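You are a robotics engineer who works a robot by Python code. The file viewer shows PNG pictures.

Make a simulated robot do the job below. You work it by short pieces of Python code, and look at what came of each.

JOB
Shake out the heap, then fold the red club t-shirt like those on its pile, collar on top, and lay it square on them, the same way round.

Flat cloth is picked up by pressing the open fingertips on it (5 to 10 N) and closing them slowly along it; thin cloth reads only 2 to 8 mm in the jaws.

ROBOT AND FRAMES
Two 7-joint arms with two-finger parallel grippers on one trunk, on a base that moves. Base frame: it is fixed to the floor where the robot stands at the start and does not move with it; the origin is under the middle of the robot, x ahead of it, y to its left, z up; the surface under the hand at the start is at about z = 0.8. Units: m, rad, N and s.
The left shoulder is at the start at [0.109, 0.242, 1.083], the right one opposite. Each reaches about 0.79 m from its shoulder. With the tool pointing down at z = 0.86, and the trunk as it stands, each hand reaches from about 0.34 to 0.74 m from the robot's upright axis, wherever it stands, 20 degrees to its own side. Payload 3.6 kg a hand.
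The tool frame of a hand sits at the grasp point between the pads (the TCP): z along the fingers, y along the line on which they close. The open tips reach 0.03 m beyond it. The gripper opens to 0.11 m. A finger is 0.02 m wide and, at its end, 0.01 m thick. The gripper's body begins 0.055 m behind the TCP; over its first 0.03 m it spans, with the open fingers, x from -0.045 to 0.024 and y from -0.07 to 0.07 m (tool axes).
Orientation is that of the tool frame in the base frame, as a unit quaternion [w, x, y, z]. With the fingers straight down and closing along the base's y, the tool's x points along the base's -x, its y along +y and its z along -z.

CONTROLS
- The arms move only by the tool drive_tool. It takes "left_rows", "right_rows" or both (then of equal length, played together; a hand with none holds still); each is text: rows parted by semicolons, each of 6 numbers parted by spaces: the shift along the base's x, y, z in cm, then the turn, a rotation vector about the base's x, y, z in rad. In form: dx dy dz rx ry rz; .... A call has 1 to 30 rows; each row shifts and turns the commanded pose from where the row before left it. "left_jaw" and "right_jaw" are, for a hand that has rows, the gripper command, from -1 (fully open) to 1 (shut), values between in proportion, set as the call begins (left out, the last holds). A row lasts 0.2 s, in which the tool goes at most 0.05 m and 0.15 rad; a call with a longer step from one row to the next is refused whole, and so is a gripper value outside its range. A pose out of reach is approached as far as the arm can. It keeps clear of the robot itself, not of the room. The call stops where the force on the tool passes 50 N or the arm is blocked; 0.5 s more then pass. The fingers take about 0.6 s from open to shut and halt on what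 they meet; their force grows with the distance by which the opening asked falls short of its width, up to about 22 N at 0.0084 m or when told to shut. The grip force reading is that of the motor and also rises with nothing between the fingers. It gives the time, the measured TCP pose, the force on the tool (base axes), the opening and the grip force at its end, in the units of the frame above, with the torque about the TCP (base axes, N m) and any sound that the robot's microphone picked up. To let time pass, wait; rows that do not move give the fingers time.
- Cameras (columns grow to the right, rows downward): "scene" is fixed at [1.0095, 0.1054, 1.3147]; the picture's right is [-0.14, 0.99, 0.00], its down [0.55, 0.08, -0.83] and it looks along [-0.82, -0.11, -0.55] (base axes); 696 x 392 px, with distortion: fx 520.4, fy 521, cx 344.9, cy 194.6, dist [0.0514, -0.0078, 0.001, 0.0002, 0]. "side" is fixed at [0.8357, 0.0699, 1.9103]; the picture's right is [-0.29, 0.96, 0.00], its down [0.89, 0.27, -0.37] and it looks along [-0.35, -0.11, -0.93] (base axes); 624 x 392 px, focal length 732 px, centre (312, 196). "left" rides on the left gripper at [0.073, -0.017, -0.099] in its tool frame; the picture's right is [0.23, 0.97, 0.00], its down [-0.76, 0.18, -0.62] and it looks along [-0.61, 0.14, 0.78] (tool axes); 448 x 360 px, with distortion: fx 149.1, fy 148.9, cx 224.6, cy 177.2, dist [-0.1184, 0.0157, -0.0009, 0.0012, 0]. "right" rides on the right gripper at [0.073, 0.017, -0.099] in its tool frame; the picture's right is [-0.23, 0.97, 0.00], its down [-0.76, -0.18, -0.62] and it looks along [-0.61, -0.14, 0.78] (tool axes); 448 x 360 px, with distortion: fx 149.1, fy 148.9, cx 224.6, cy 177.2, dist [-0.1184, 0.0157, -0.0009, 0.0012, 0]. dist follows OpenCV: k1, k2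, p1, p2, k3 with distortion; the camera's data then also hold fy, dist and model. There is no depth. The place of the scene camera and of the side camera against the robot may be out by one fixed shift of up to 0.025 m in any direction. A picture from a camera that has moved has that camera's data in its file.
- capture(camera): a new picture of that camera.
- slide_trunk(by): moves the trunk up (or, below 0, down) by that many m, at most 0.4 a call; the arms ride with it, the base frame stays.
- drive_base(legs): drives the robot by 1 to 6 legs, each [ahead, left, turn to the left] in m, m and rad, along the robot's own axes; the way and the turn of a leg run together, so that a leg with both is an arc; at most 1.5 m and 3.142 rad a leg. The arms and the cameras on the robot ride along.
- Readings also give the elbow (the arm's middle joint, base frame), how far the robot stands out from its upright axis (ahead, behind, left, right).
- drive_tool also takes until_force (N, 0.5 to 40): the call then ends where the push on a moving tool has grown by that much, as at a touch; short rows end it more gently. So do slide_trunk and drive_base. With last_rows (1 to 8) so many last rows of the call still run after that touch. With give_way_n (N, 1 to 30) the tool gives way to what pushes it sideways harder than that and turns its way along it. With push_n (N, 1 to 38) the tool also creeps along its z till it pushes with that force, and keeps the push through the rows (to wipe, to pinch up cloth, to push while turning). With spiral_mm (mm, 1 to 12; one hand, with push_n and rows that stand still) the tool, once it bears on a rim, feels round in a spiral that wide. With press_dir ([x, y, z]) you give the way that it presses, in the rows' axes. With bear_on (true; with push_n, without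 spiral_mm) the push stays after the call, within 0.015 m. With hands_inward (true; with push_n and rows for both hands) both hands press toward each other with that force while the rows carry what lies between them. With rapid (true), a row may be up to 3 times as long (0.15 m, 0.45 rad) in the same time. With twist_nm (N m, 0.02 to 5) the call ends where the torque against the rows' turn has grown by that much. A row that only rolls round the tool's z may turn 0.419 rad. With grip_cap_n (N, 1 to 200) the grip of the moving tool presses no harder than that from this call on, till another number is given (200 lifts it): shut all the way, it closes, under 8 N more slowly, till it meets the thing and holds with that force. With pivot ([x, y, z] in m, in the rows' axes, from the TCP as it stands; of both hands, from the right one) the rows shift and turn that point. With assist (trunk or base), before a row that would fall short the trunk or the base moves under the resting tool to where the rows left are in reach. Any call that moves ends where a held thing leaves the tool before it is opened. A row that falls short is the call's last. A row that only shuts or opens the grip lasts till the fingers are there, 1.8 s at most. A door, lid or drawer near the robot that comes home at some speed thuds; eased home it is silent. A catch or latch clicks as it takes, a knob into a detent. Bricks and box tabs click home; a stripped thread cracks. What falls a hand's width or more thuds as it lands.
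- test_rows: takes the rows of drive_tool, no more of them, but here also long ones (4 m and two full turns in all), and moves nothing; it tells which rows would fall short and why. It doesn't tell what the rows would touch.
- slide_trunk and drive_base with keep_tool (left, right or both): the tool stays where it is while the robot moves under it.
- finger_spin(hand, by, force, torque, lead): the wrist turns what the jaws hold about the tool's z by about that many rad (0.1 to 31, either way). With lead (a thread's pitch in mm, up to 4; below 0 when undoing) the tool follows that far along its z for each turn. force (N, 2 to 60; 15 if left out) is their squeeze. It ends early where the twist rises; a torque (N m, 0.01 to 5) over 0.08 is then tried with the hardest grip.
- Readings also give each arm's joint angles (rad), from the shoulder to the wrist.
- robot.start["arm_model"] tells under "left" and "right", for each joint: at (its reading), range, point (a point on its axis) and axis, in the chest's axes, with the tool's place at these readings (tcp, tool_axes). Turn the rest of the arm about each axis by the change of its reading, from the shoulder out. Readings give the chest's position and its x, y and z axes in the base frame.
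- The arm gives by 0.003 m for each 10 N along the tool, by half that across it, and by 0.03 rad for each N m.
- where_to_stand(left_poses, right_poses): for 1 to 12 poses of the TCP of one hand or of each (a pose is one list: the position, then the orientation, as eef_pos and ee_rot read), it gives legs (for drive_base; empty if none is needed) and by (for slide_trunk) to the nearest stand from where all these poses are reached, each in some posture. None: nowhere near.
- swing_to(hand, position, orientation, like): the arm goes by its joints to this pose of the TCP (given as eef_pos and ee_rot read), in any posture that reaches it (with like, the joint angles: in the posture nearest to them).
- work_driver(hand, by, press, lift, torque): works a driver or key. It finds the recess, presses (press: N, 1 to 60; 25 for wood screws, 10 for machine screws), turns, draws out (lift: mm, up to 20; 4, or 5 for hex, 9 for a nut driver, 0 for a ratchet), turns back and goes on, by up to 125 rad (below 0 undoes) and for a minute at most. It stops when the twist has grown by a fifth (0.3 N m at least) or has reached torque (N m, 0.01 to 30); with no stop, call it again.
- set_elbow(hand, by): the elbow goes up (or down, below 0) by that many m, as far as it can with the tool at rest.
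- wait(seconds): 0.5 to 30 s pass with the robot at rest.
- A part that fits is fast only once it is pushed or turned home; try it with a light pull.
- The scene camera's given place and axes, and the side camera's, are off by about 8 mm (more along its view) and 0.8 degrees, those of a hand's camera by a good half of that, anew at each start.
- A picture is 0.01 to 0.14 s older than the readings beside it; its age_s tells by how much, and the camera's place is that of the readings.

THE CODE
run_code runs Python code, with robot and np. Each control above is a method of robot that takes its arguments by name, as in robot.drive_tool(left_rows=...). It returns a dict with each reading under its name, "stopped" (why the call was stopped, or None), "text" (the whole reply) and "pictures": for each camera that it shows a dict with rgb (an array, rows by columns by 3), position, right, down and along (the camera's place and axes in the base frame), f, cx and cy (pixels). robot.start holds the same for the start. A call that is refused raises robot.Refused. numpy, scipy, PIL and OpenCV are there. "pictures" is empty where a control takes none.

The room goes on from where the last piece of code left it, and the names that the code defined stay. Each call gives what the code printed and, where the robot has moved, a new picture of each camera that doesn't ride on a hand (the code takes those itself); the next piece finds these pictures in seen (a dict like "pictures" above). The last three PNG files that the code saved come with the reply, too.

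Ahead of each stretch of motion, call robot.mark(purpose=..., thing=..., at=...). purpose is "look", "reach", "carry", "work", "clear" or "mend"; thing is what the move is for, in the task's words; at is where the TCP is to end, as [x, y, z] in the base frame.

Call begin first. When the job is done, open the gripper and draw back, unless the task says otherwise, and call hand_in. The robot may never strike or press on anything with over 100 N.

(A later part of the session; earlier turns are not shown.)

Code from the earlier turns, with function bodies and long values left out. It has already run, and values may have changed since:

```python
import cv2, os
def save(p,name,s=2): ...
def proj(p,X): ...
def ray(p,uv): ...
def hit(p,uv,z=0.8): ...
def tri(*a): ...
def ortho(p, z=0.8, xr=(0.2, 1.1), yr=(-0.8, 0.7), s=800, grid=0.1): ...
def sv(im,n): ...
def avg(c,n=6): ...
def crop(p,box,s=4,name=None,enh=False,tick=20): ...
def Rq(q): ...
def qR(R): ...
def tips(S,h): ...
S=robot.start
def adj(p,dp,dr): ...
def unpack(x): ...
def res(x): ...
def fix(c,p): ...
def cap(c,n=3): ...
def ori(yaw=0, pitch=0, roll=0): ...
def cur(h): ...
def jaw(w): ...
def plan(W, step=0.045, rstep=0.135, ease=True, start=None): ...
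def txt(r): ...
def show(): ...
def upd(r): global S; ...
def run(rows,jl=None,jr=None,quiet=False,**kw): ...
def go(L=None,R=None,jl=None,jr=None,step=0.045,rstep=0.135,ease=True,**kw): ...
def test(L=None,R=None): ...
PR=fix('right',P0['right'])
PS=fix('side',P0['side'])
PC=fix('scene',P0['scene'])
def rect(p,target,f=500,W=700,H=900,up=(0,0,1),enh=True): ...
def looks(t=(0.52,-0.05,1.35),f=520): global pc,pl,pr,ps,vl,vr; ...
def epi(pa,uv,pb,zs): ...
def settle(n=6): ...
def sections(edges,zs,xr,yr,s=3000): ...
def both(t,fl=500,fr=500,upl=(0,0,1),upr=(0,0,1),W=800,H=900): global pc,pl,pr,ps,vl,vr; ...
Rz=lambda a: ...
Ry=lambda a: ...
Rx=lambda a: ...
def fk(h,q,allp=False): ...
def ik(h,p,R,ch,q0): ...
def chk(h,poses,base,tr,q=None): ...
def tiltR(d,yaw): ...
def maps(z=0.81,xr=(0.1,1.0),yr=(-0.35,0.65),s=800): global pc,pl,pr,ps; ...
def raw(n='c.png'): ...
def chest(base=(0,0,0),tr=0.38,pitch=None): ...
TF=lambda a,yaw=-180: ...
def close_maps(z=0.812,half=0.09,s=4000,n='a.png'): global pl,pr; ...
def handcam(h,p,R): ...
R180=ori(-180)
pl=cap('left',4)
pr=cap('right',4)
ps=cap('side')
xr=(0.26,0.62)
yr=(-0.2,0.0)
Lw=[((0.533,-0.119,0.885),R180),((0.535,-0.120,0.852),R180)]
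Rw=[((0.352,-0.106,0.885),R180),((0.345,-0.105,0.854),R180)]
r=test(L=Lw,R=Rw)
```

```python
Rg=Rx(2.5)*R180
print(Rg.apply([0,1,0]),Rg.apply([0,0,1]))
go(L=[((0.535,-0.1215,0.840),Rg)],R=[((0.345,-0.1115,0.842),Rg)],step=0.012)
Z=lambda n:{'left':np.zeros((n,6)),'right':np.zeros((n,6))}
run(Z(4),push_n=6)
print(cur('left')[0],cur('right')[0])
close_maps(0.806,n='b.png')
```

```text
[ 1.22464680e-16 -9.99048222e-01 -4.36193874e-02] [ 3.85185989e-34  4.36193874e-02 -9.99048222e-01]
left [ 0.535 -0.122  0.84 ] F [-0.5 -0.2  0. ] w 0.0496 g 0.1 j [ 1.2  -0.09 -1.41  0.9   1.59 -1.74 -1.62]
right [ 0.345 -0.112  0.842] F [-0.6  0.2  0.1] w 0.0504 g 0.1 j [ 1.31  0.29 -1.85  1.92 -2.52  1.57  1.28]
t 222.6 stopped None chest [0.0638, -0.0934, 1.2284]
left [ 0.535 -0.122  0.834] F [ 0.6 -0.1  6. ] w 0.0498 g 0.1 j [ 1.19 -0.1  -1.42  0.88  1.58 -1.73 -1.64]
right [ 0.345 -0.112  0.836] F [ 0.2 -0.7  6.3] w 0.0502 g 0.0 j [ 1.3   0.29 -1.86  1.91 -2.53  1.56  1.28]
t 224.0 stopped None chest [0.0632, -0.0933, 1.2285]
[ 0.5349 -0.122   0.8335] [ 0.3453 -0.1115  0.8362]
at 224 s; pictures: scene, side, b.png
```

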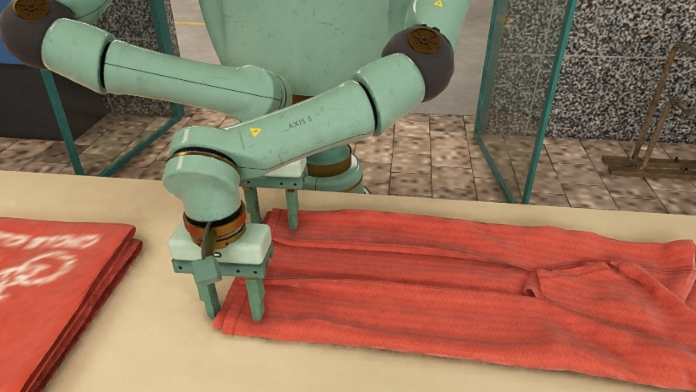

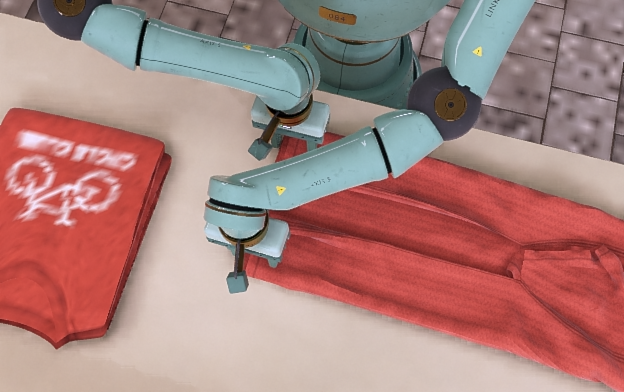

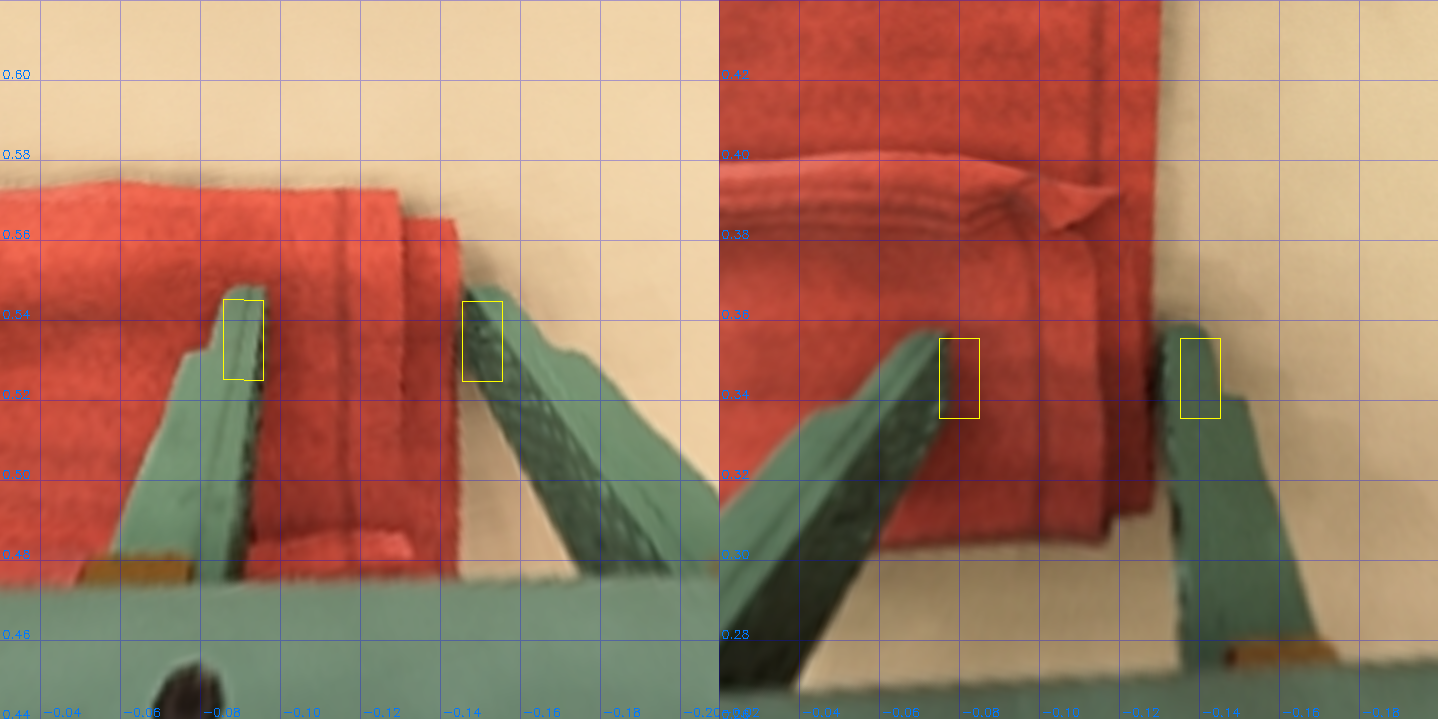

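```python
run(Z(4),jl=1,jr=1,push_n=6)
print(cur('left')[0],cur('right')[0])
close_maps(0.806,n='b.png');raw()
```

```text
left [ 0.535 -0.121  0.835] F [-1.   0.8  5.6] w 0.0067 g 8.3 j [ 1.19 -0.09 -1.41  0.89  1.58 -1.74 -1.64]
right [ 0.345 -0.111  0.837] F [ 0.4 -0.6  6.1] w 0.0069 g 10.8 j [ 1.3   0.29 -1.86  1.92 -2.53  1.56  1.28]
t 229.8 stopped None chest [0.0631, -0.0932, 1.2284]
[ 0.5351 -0.1214  0.835 ] [ 0.3452 -0.1112  0.8369]
at 230 s; pictures: scene, side, b.png, c.png
```

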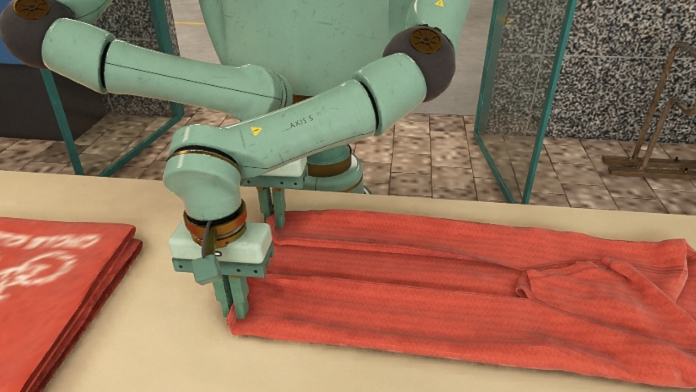

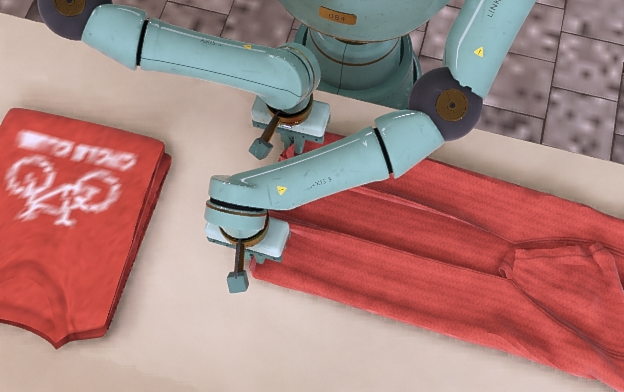

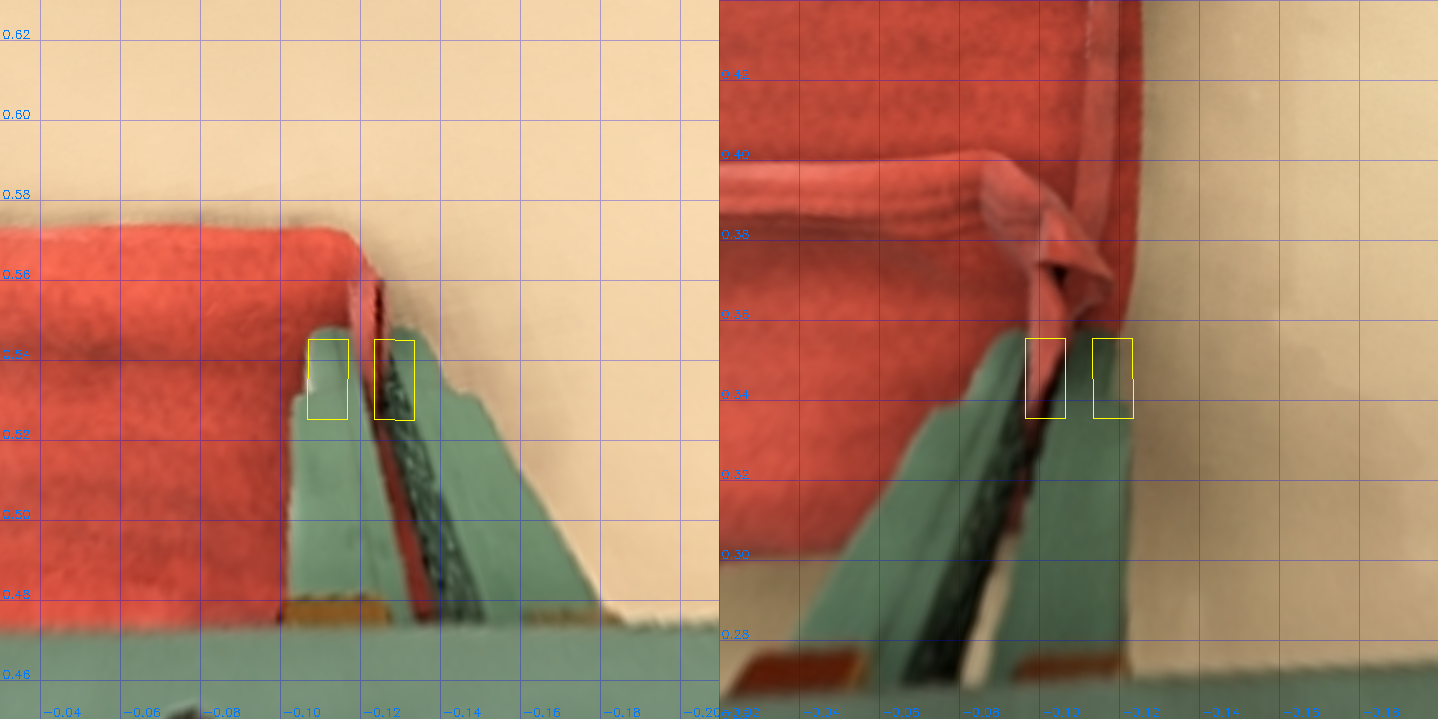

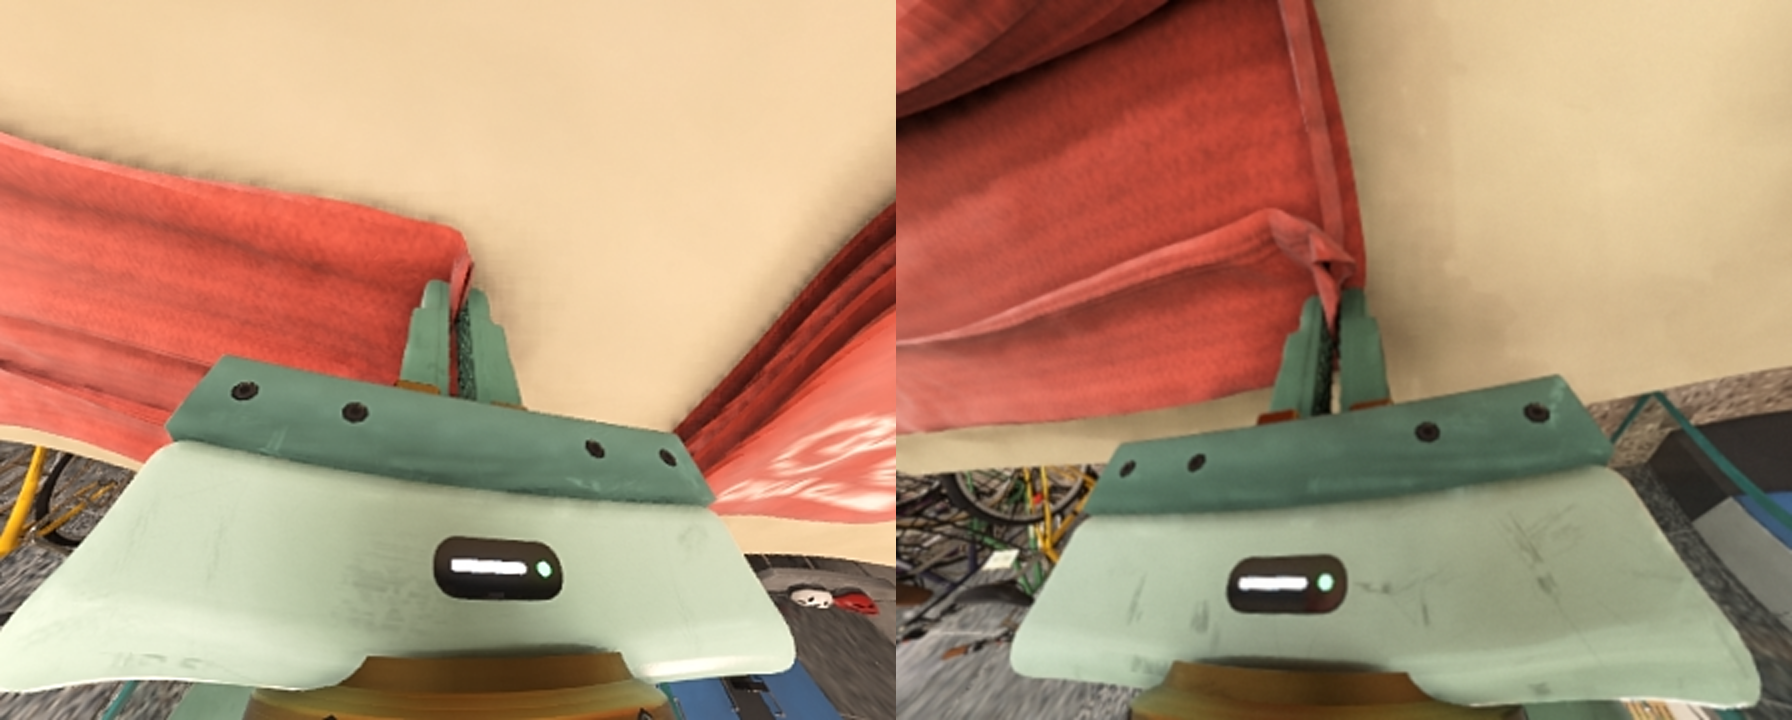

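```python
maps(z=0.812,xr=(0.15,0.85),yr=(-0.35,0.65),s=900)
print({k:v for k,v in S.items() if k not in('pictures','text')}.keys())
r=robot.test_rows(left_rows='0 0 0 0 0 0');print(r['text'])
print(S['text'][-900:])
b0=(0.022,-0.095,0)
Rv=R180
for h,x in(('left',0.535),('right',0.345)):
    q=chk(h,[((x+0.004*i,y,z),Rv) for i,(y,z) in enumerate([(-0.07,0.89),(0.0,0.96),(0.07,1.025),(0.11,1.06),(0.16,1.10)])],b0,0.14)
```

```text
dict_keys(['stopped', 'time_s', 'left_eef_pos', 'left_ee_rot', 'left_contact_force', 'left_torque', 'left_grip_width', 'left_grip_force', 'left_joint angles', 'left_elbow', 'right_eef_pos', 'right_ee_rot', 'right_contact_force', 'right_torque', 'right_grip_width', 'right_grip_force', 'right_joint angles', 'right_elbow', 'trunk travel left (down, up)', 'robot x, y, heading', 'stands out', 'chest position', 'chest axes', 'arm_model', "right joints allow a turn about the tool's z of", 'stopped in row 7 (right hand)', 'left_mean force', 'right_mean force', "left joints allow a turn about the tool's z of", 'stopped in row 6 (right hand)'])
every row is in reach
7, 0.01, -0.02]
left_grip_width: 0.0067
left_grip_force: 8.3
left_joint angles: [1.19, -0.093, -1.414, 0.887, 1.578, -1.735, -1.635]
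left_elbow: [0.3558, 0.0911, 1.0852]
right_eef_pos: [0.3452, -0.1112, 0.8369]
right_ee_rot: [-0.019, 1.0, 0.001, 0.002]
right_contact_force: [0.4, -0.6, 6.1]
right_mean force: [0.43, -0.54, 6.09]
right_torque: [0.04, -0.12, 0.0]
right_grip_width: 0.0069
right_grip_force: 10.8
right_joint angles: [1.3, 0.288, -1.855, 1.915, -2.532, 1.562, 1.278]
right_elbow: [0.3648, -0.3971, 1.104]
left joints allow a turn about the tool's z of: [1.222, -4.538]
right joints allow a turn about the tool's z of: [1.92, -4.887]
trunk travel left (down, up): [-0.342, 0.421]
robot x, y, heading: [0.0259, -0.0909, 0.006]
stands out: [0.62, 0.33, 0.3, 0.36]
chest position: [0.0631, -0.0932, 1.2284]
chest axes: [[0.9937, 0.001, -0.1125], [-0.001, 1.0, 0.0], [0.1125, 0.0001, 0.9937]]
left [ 0.54 -0.07  0.89] err 0.000 0.00 [ 1.26  0.15 -1.39  1.24  1.73 -1.86 -1.5 ] el [0.37 0.17 1.1 ]
left [0.54 0.   0.96] err 0.000 0.00 [ 1.39  0.38 -1.37  1.46  1.94 -1.99 -1.44] el [0.37 0.24 1.14]
left [0.54 0.07 1.02] err 0.000 0.00 [ 1.51  0.57 -1.35  1.56  2.14 -2.09 -1.46] el [0.36 0.29 1.18]
left [0.55 0.11 1.06] err 0.000 0.00 [ 1.58  0.65 -1.34  1.56  2.24 -2.16 -1.49] el [0.35 0.31 1.2 ]
left [0.55 0.16 1.1 ] err 0.000 0.00 [ 1.66  0.74 -1.33  1.53  2.35 -2.25 -1.55] el [0.33 0.34 1.23]
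right [ 0.34 -0.07  0.89] err 0.000 0.00 [ 1.4   0.14 -1.79  1.88 -2.43  1.7   1.27] el [ 0.38 -0.35  1.13]
right [0.35 0.   0.96] err 0.000 0.00 [ 1.52 -0.07 -1.67  1.72 -2.32  1.82  1.23] el [ 0.39 -0.29  1.17]
right [0.35 0.07 1.02] err 0.000 0.00 [ 1.65 -0.29 -1.57  1.45 -2.22  1.91  1.12] el [ 0.37 -0.22  1.22]
right [0.36 0.11 1.06] err 0.007 0.03 [ 1.77 -0.38 -1.57  1.3  -2.07  1.85  1.09] el [ 0.36 -0.19  1.25]
right [0.36 0.16 1.1 ] err 0.034 0.16 [ 1.9  -0.38 -1.57  1.27 -1.87  1.67  1.15] el [ 0.35 -0.19  1.29]
at 230 s; pictures: scene, side, a.png, b.png
```

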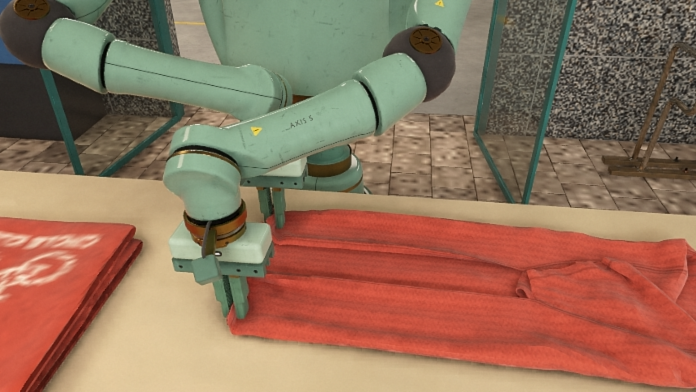

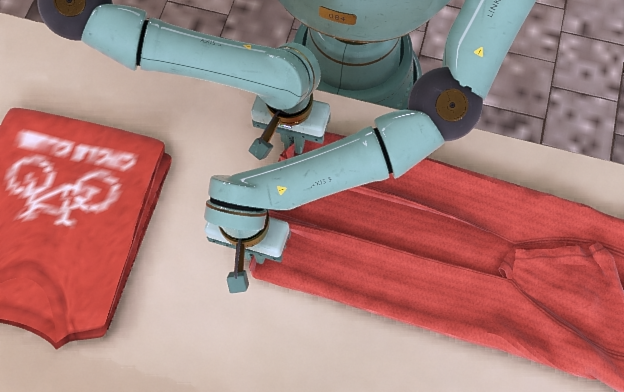

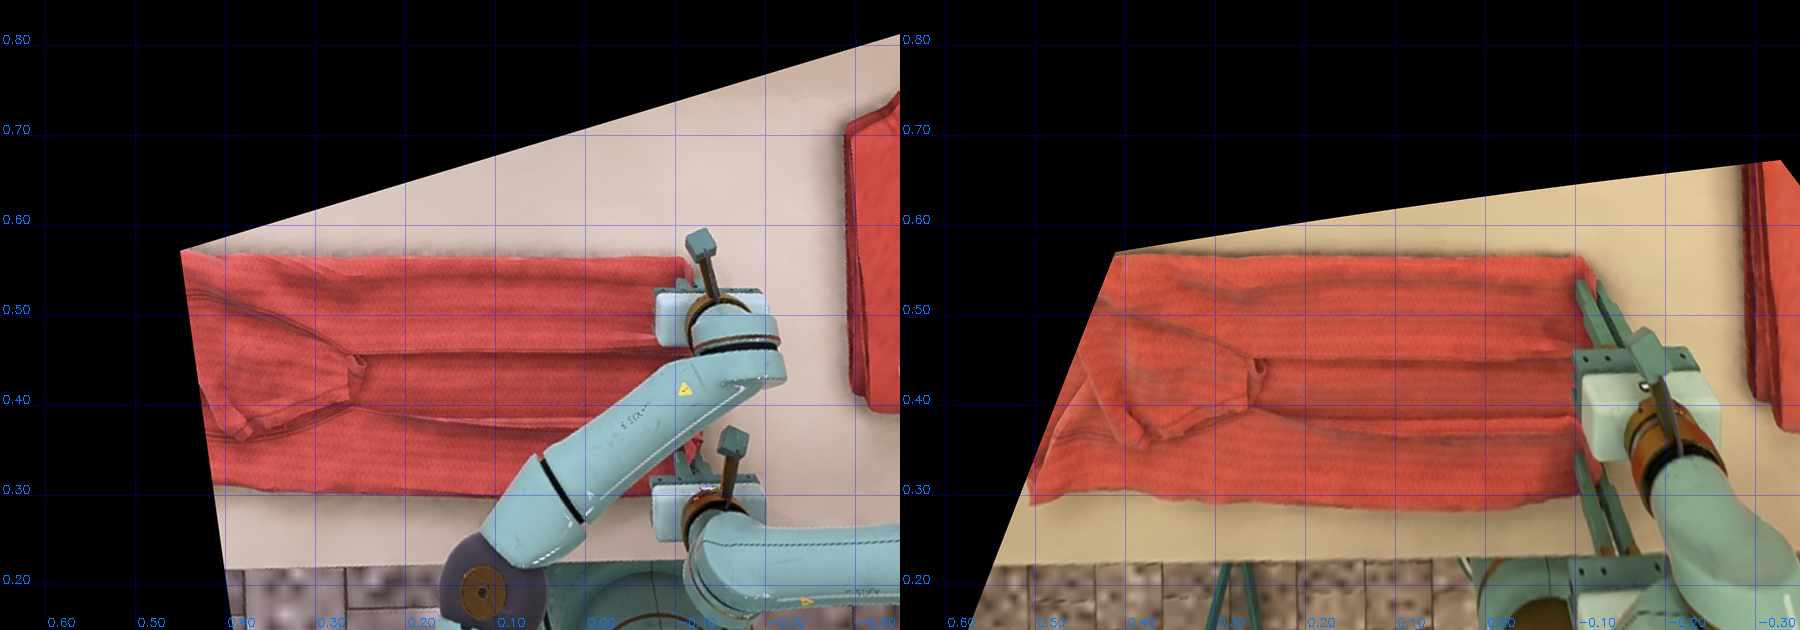

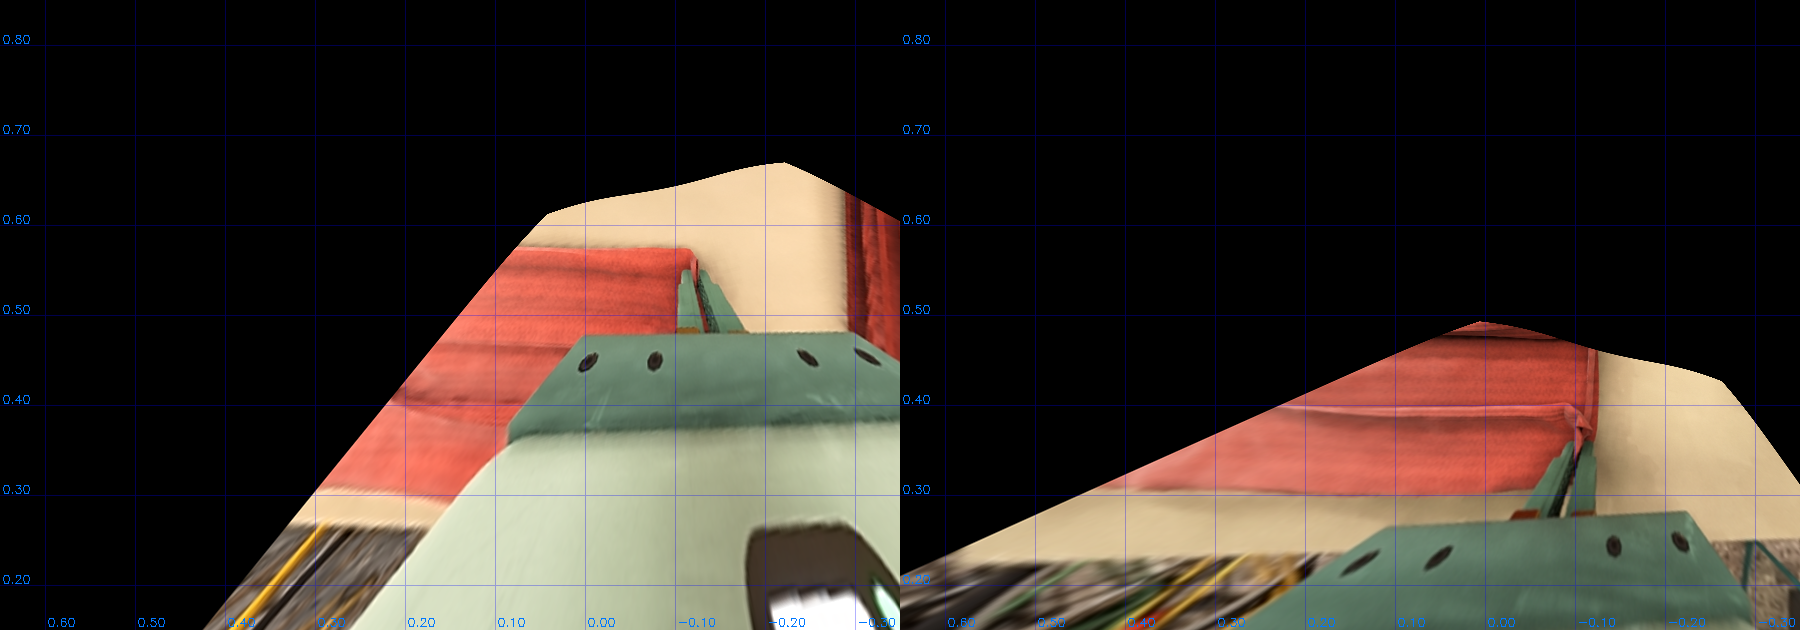

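```python
robot.mark(purpose="work",thing="fold the hem of the red club t-shirt up to the shoulders",at=[0.547,0.445,0.85])
Lw=[((0.535,-0.108,0.86),R180),((0.538,-0.02,0.945),R180),((0.54,0.060,1.02),R180)]
Rw=[((0.345,-0.098,0.862),R180),((0.347,-0.010,0.947),R180),((0.348,0.070,1.022),R180)]
r=test(L=Lw,R=Rw)
if 'every row' in r['text']:
    go(L=Lw,R=Rw,step=0.028)
    maps(z=0.812,xr=(0.15,0.85),yr=(-0.35,0.65),s=900);raw()
```

```text
every row is in reach
left [0.54  0.06  1.018] F [-0.6 -0.2 -0.6] w 0.0066 g 7.8 j [ 1.47  0.54 -1.31  1.57  2.11 -2.12 -1.41]
right [0.348 0.069 1.02 ] F [-0.2  0.  -0.3] w 0.005 g 22.1 j [ 1.64 -0.28 -1.59  1.48 -2.22  1.9   1.15]
t 233.1 stopped None chest [0.0639, -0.0932, 1.2283]
at 233 s; pictures: scene, side, a.png, b.png, c.png
```

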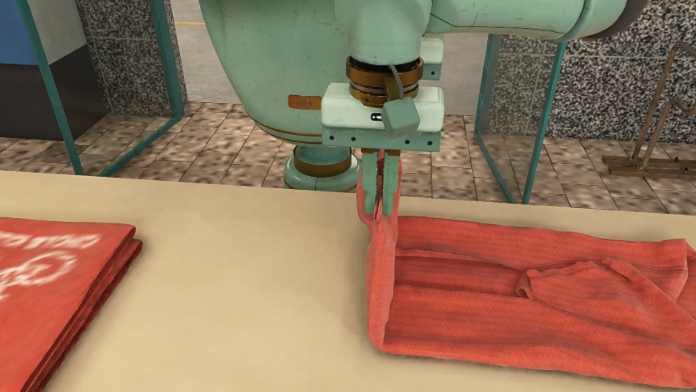

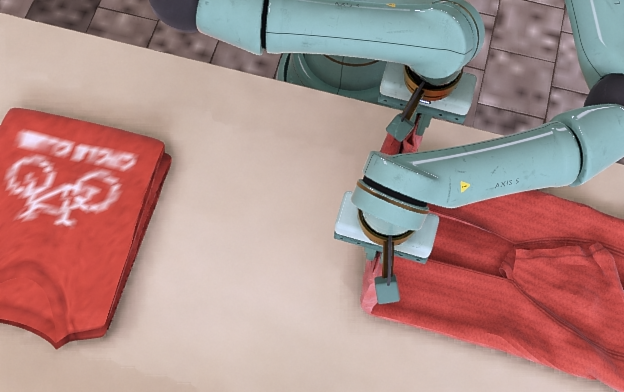

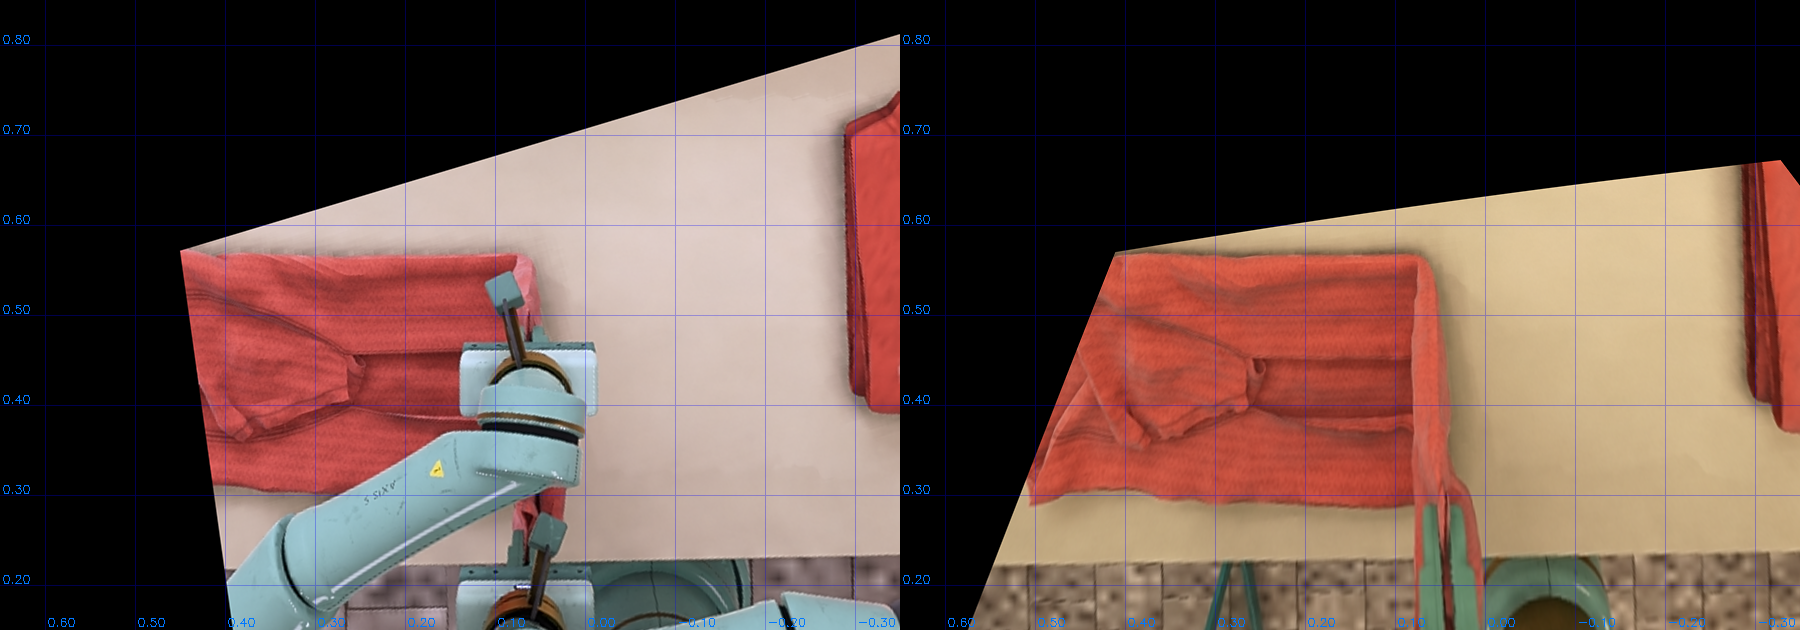

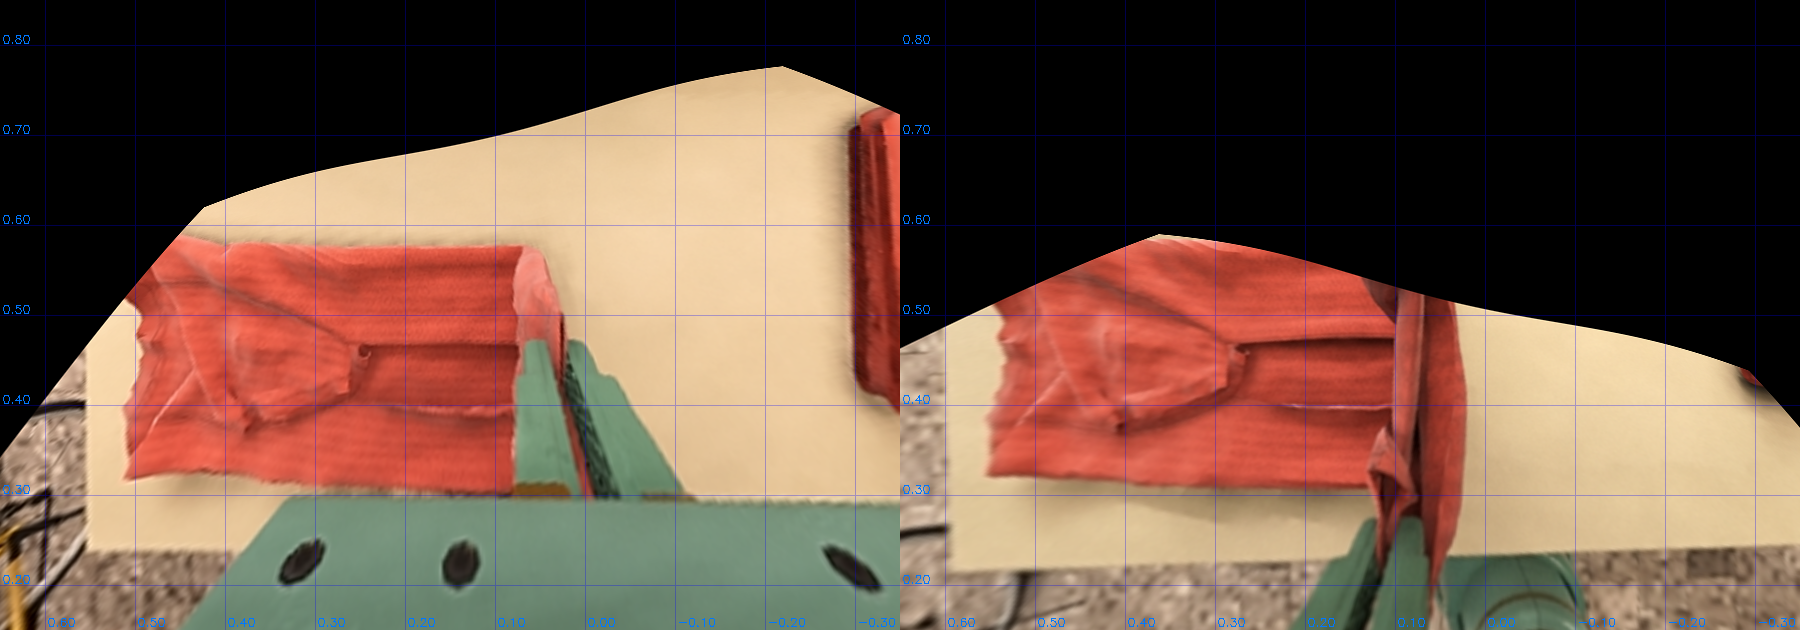

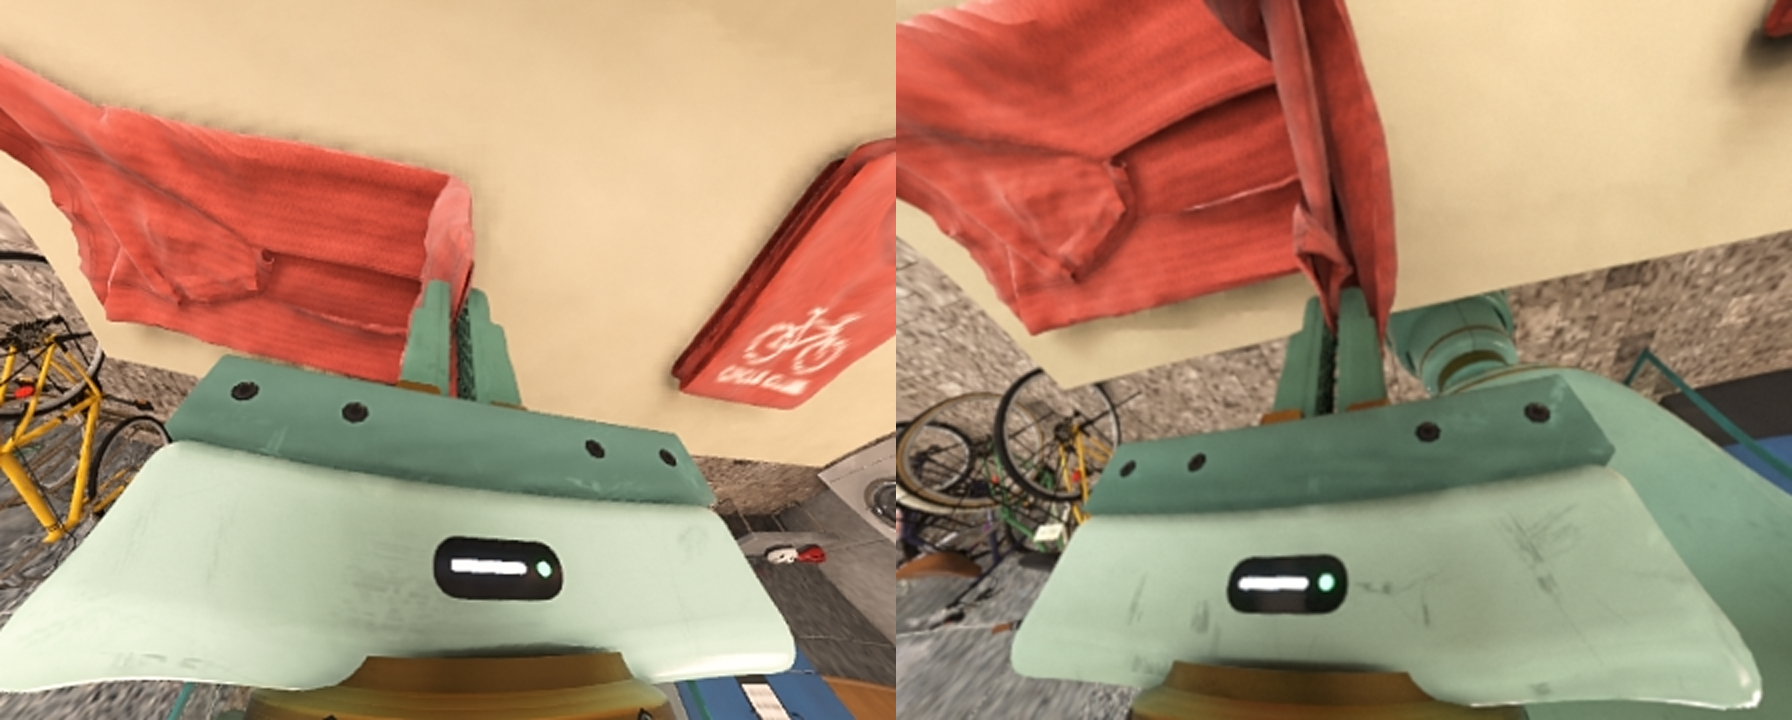

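```python
r=upd(robot.drive_base(legs=[[0.004,0.195,0]]));show();print(S['robot x, y, heading'])
maps(z=0.812,xr=(0.15,0.85),yr=(-0.35,0.65),s=900);raw()
```

```text
left [0.544 0.257 1.018] F [-0.3  0.  -0.4] w 0.0066 g 7.5 j [ 1.47  0.54 -1.31  1.57  2.11 -2.12 -1.41]
right [0.351 0.267 1.02 ] F [-0.8 -0.1 -0.4] w 0.005 g 22.0 j [ 1.64 -0.29 -1.59  1.48 -2.22  1.9   1.15]
t 235.8 stopped None chest [0.0677, 0.1041, 1.2283]
[0.0259, 0.1091, -0.001]
code2:30: RuntimeWarning: overflow encountered in cast
  uv=proj(p,X).astype(np.float32)
at 236 s; pictures: scene, side, a.png, b.png, c.png
```

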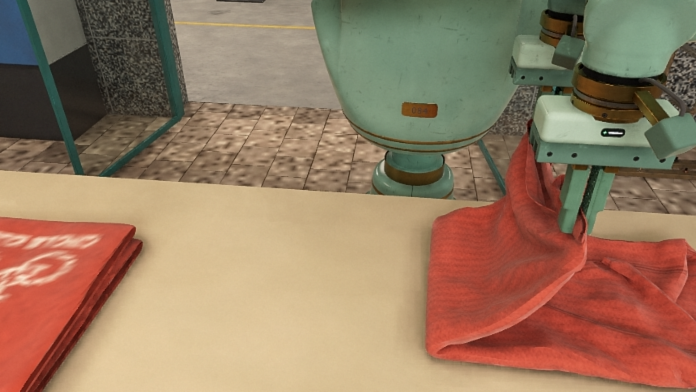

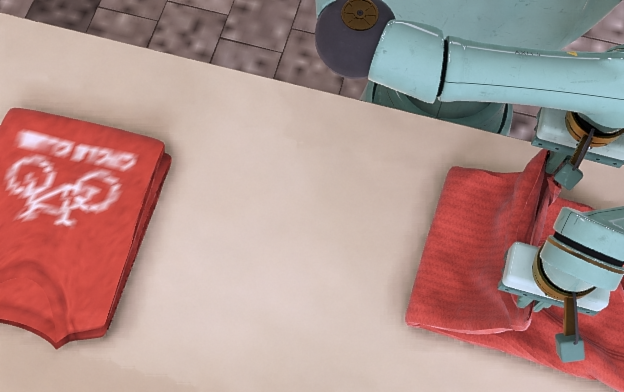

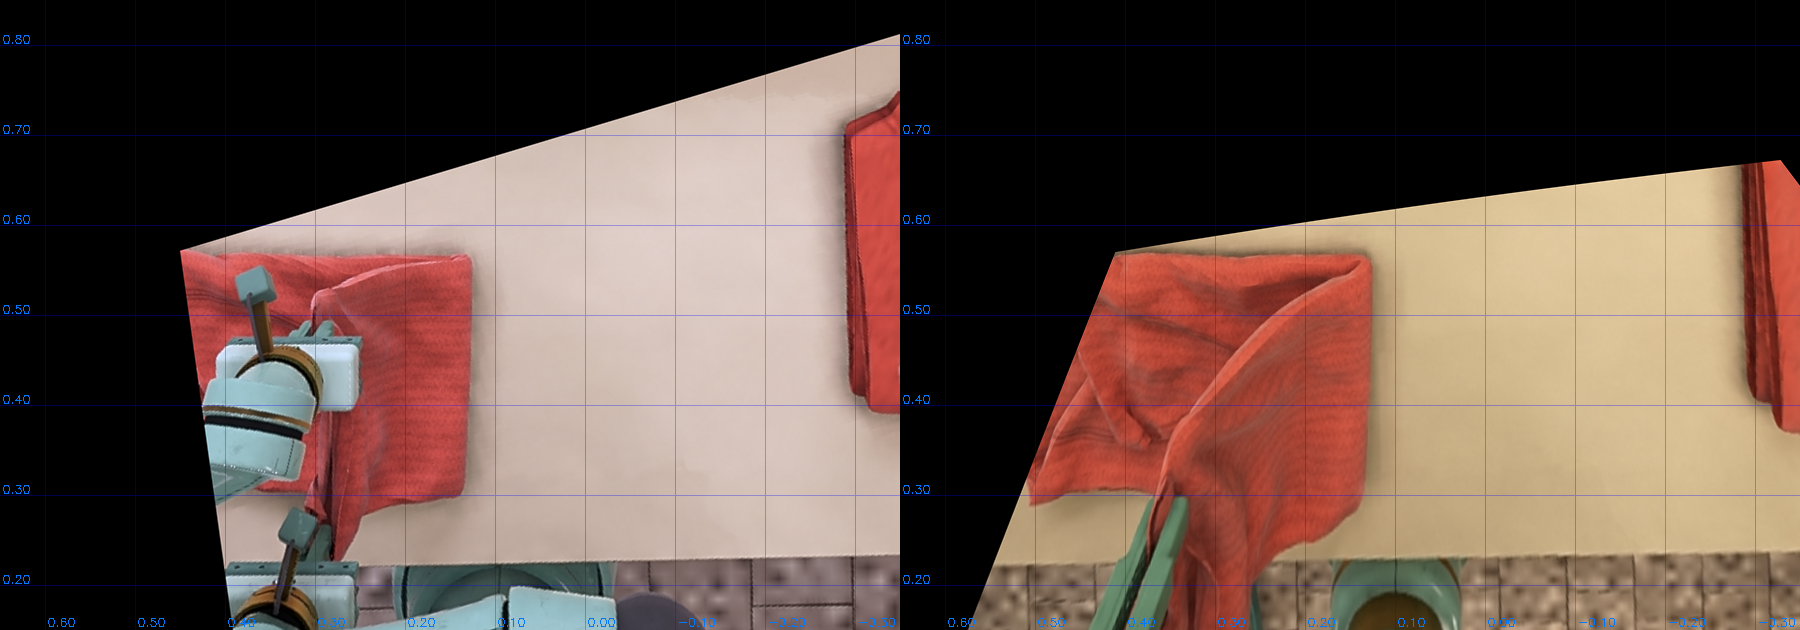

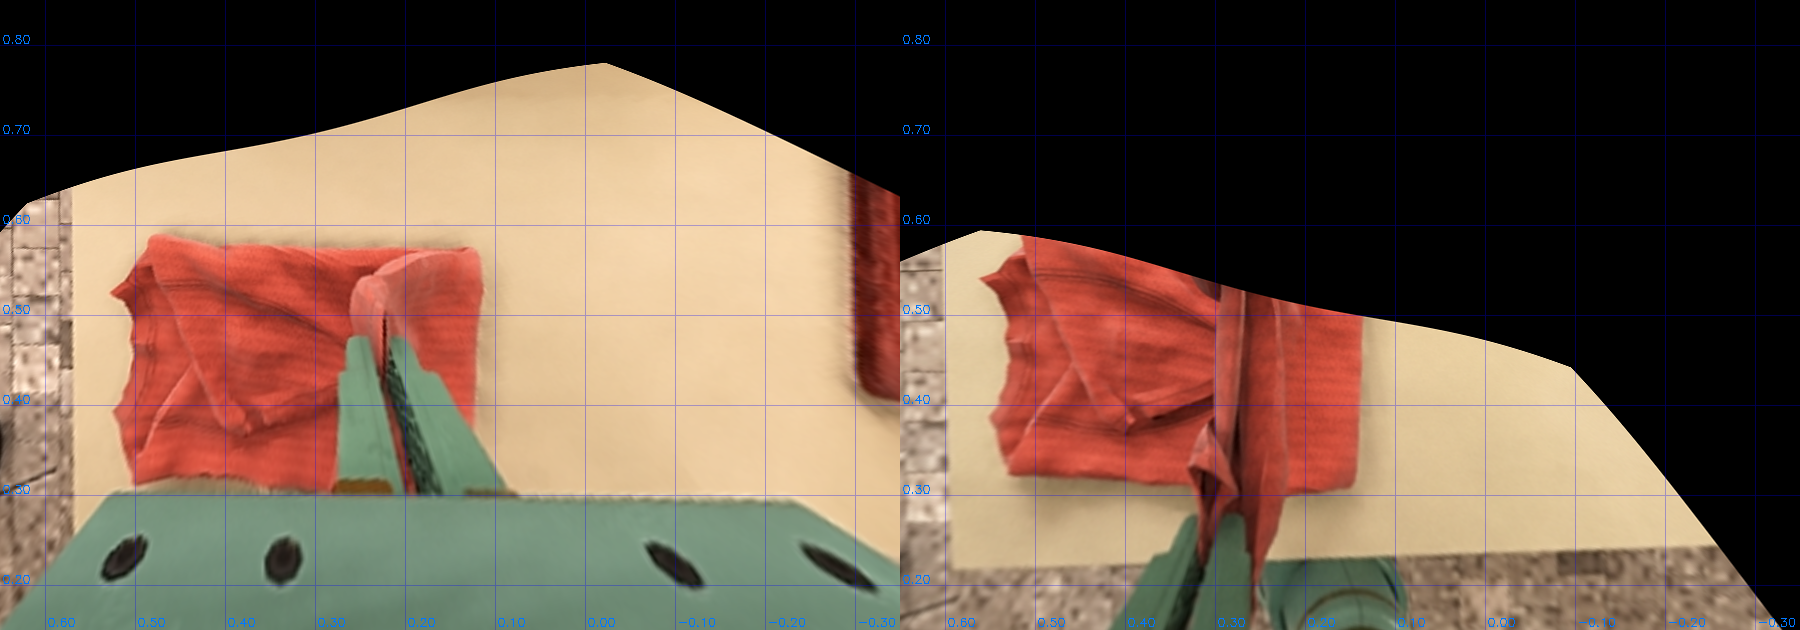

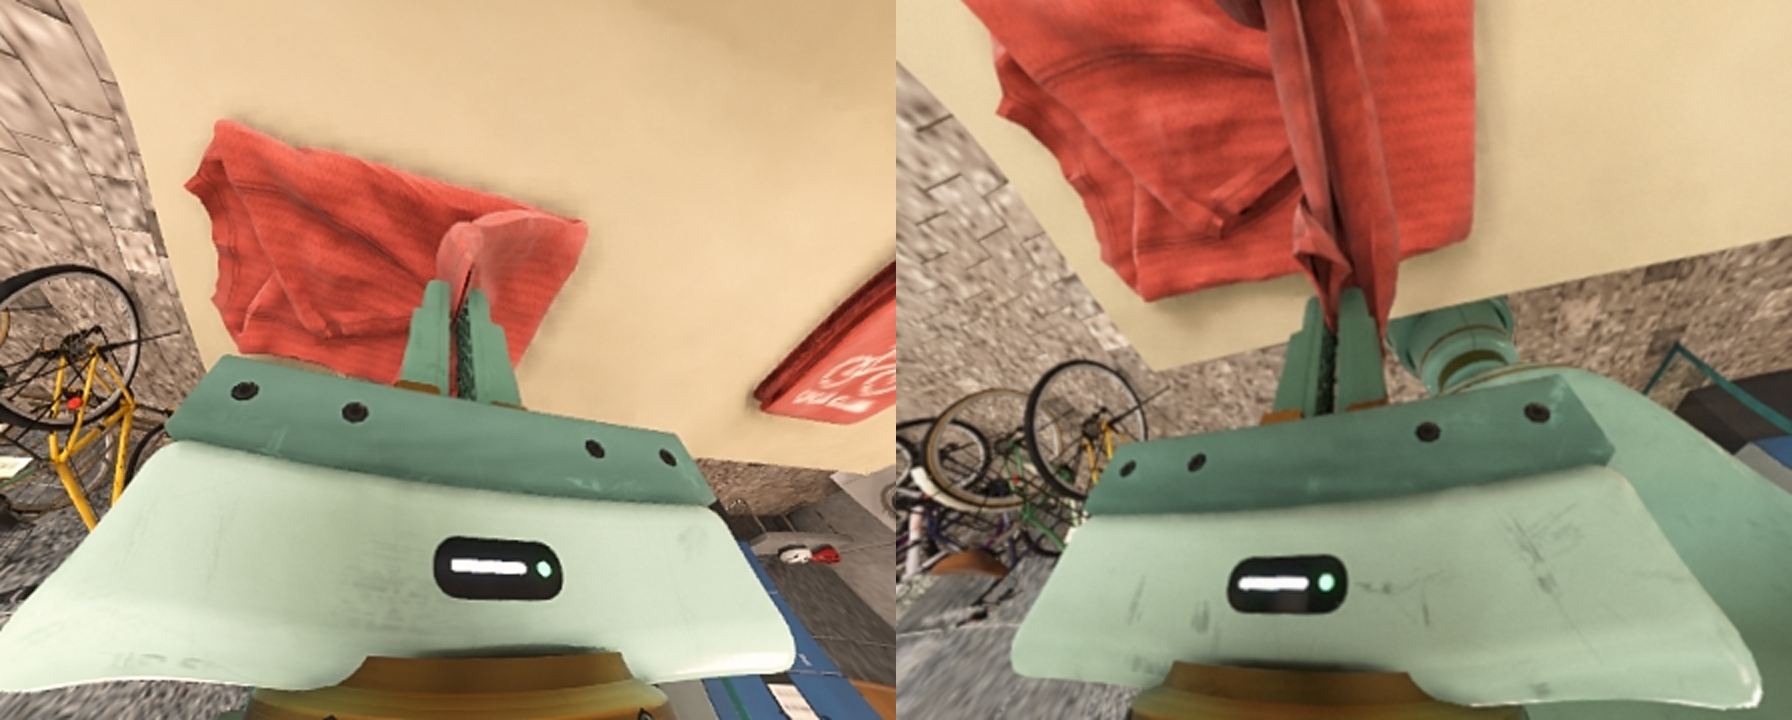

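```python
xr=(0.36,0.80);yr=(-0.62,-0.24)
sv(np.hstack([ortho(p,0.836,xr,yr,1600,0.05) for p in (PS,PR,PC)]),'a.png')
ps=cap('side',8)
im=ps['rgb'][90:370,0:200]
sv(cv2.resize(im,None,fx=4,fy=4,interpolation=cv2.INTER_CUBIC),'b.png')
sv(cv2.resize(PR['rgb'],None,fx=3,fy=3,interpolation=cv2.INTER_CUBIC),'c.png')
print(PR['position'])
```

```text
[ 0.38003243 -0.13744804  1.21264007]
at 236 s; pictures: a.png, b.png, c.png
```

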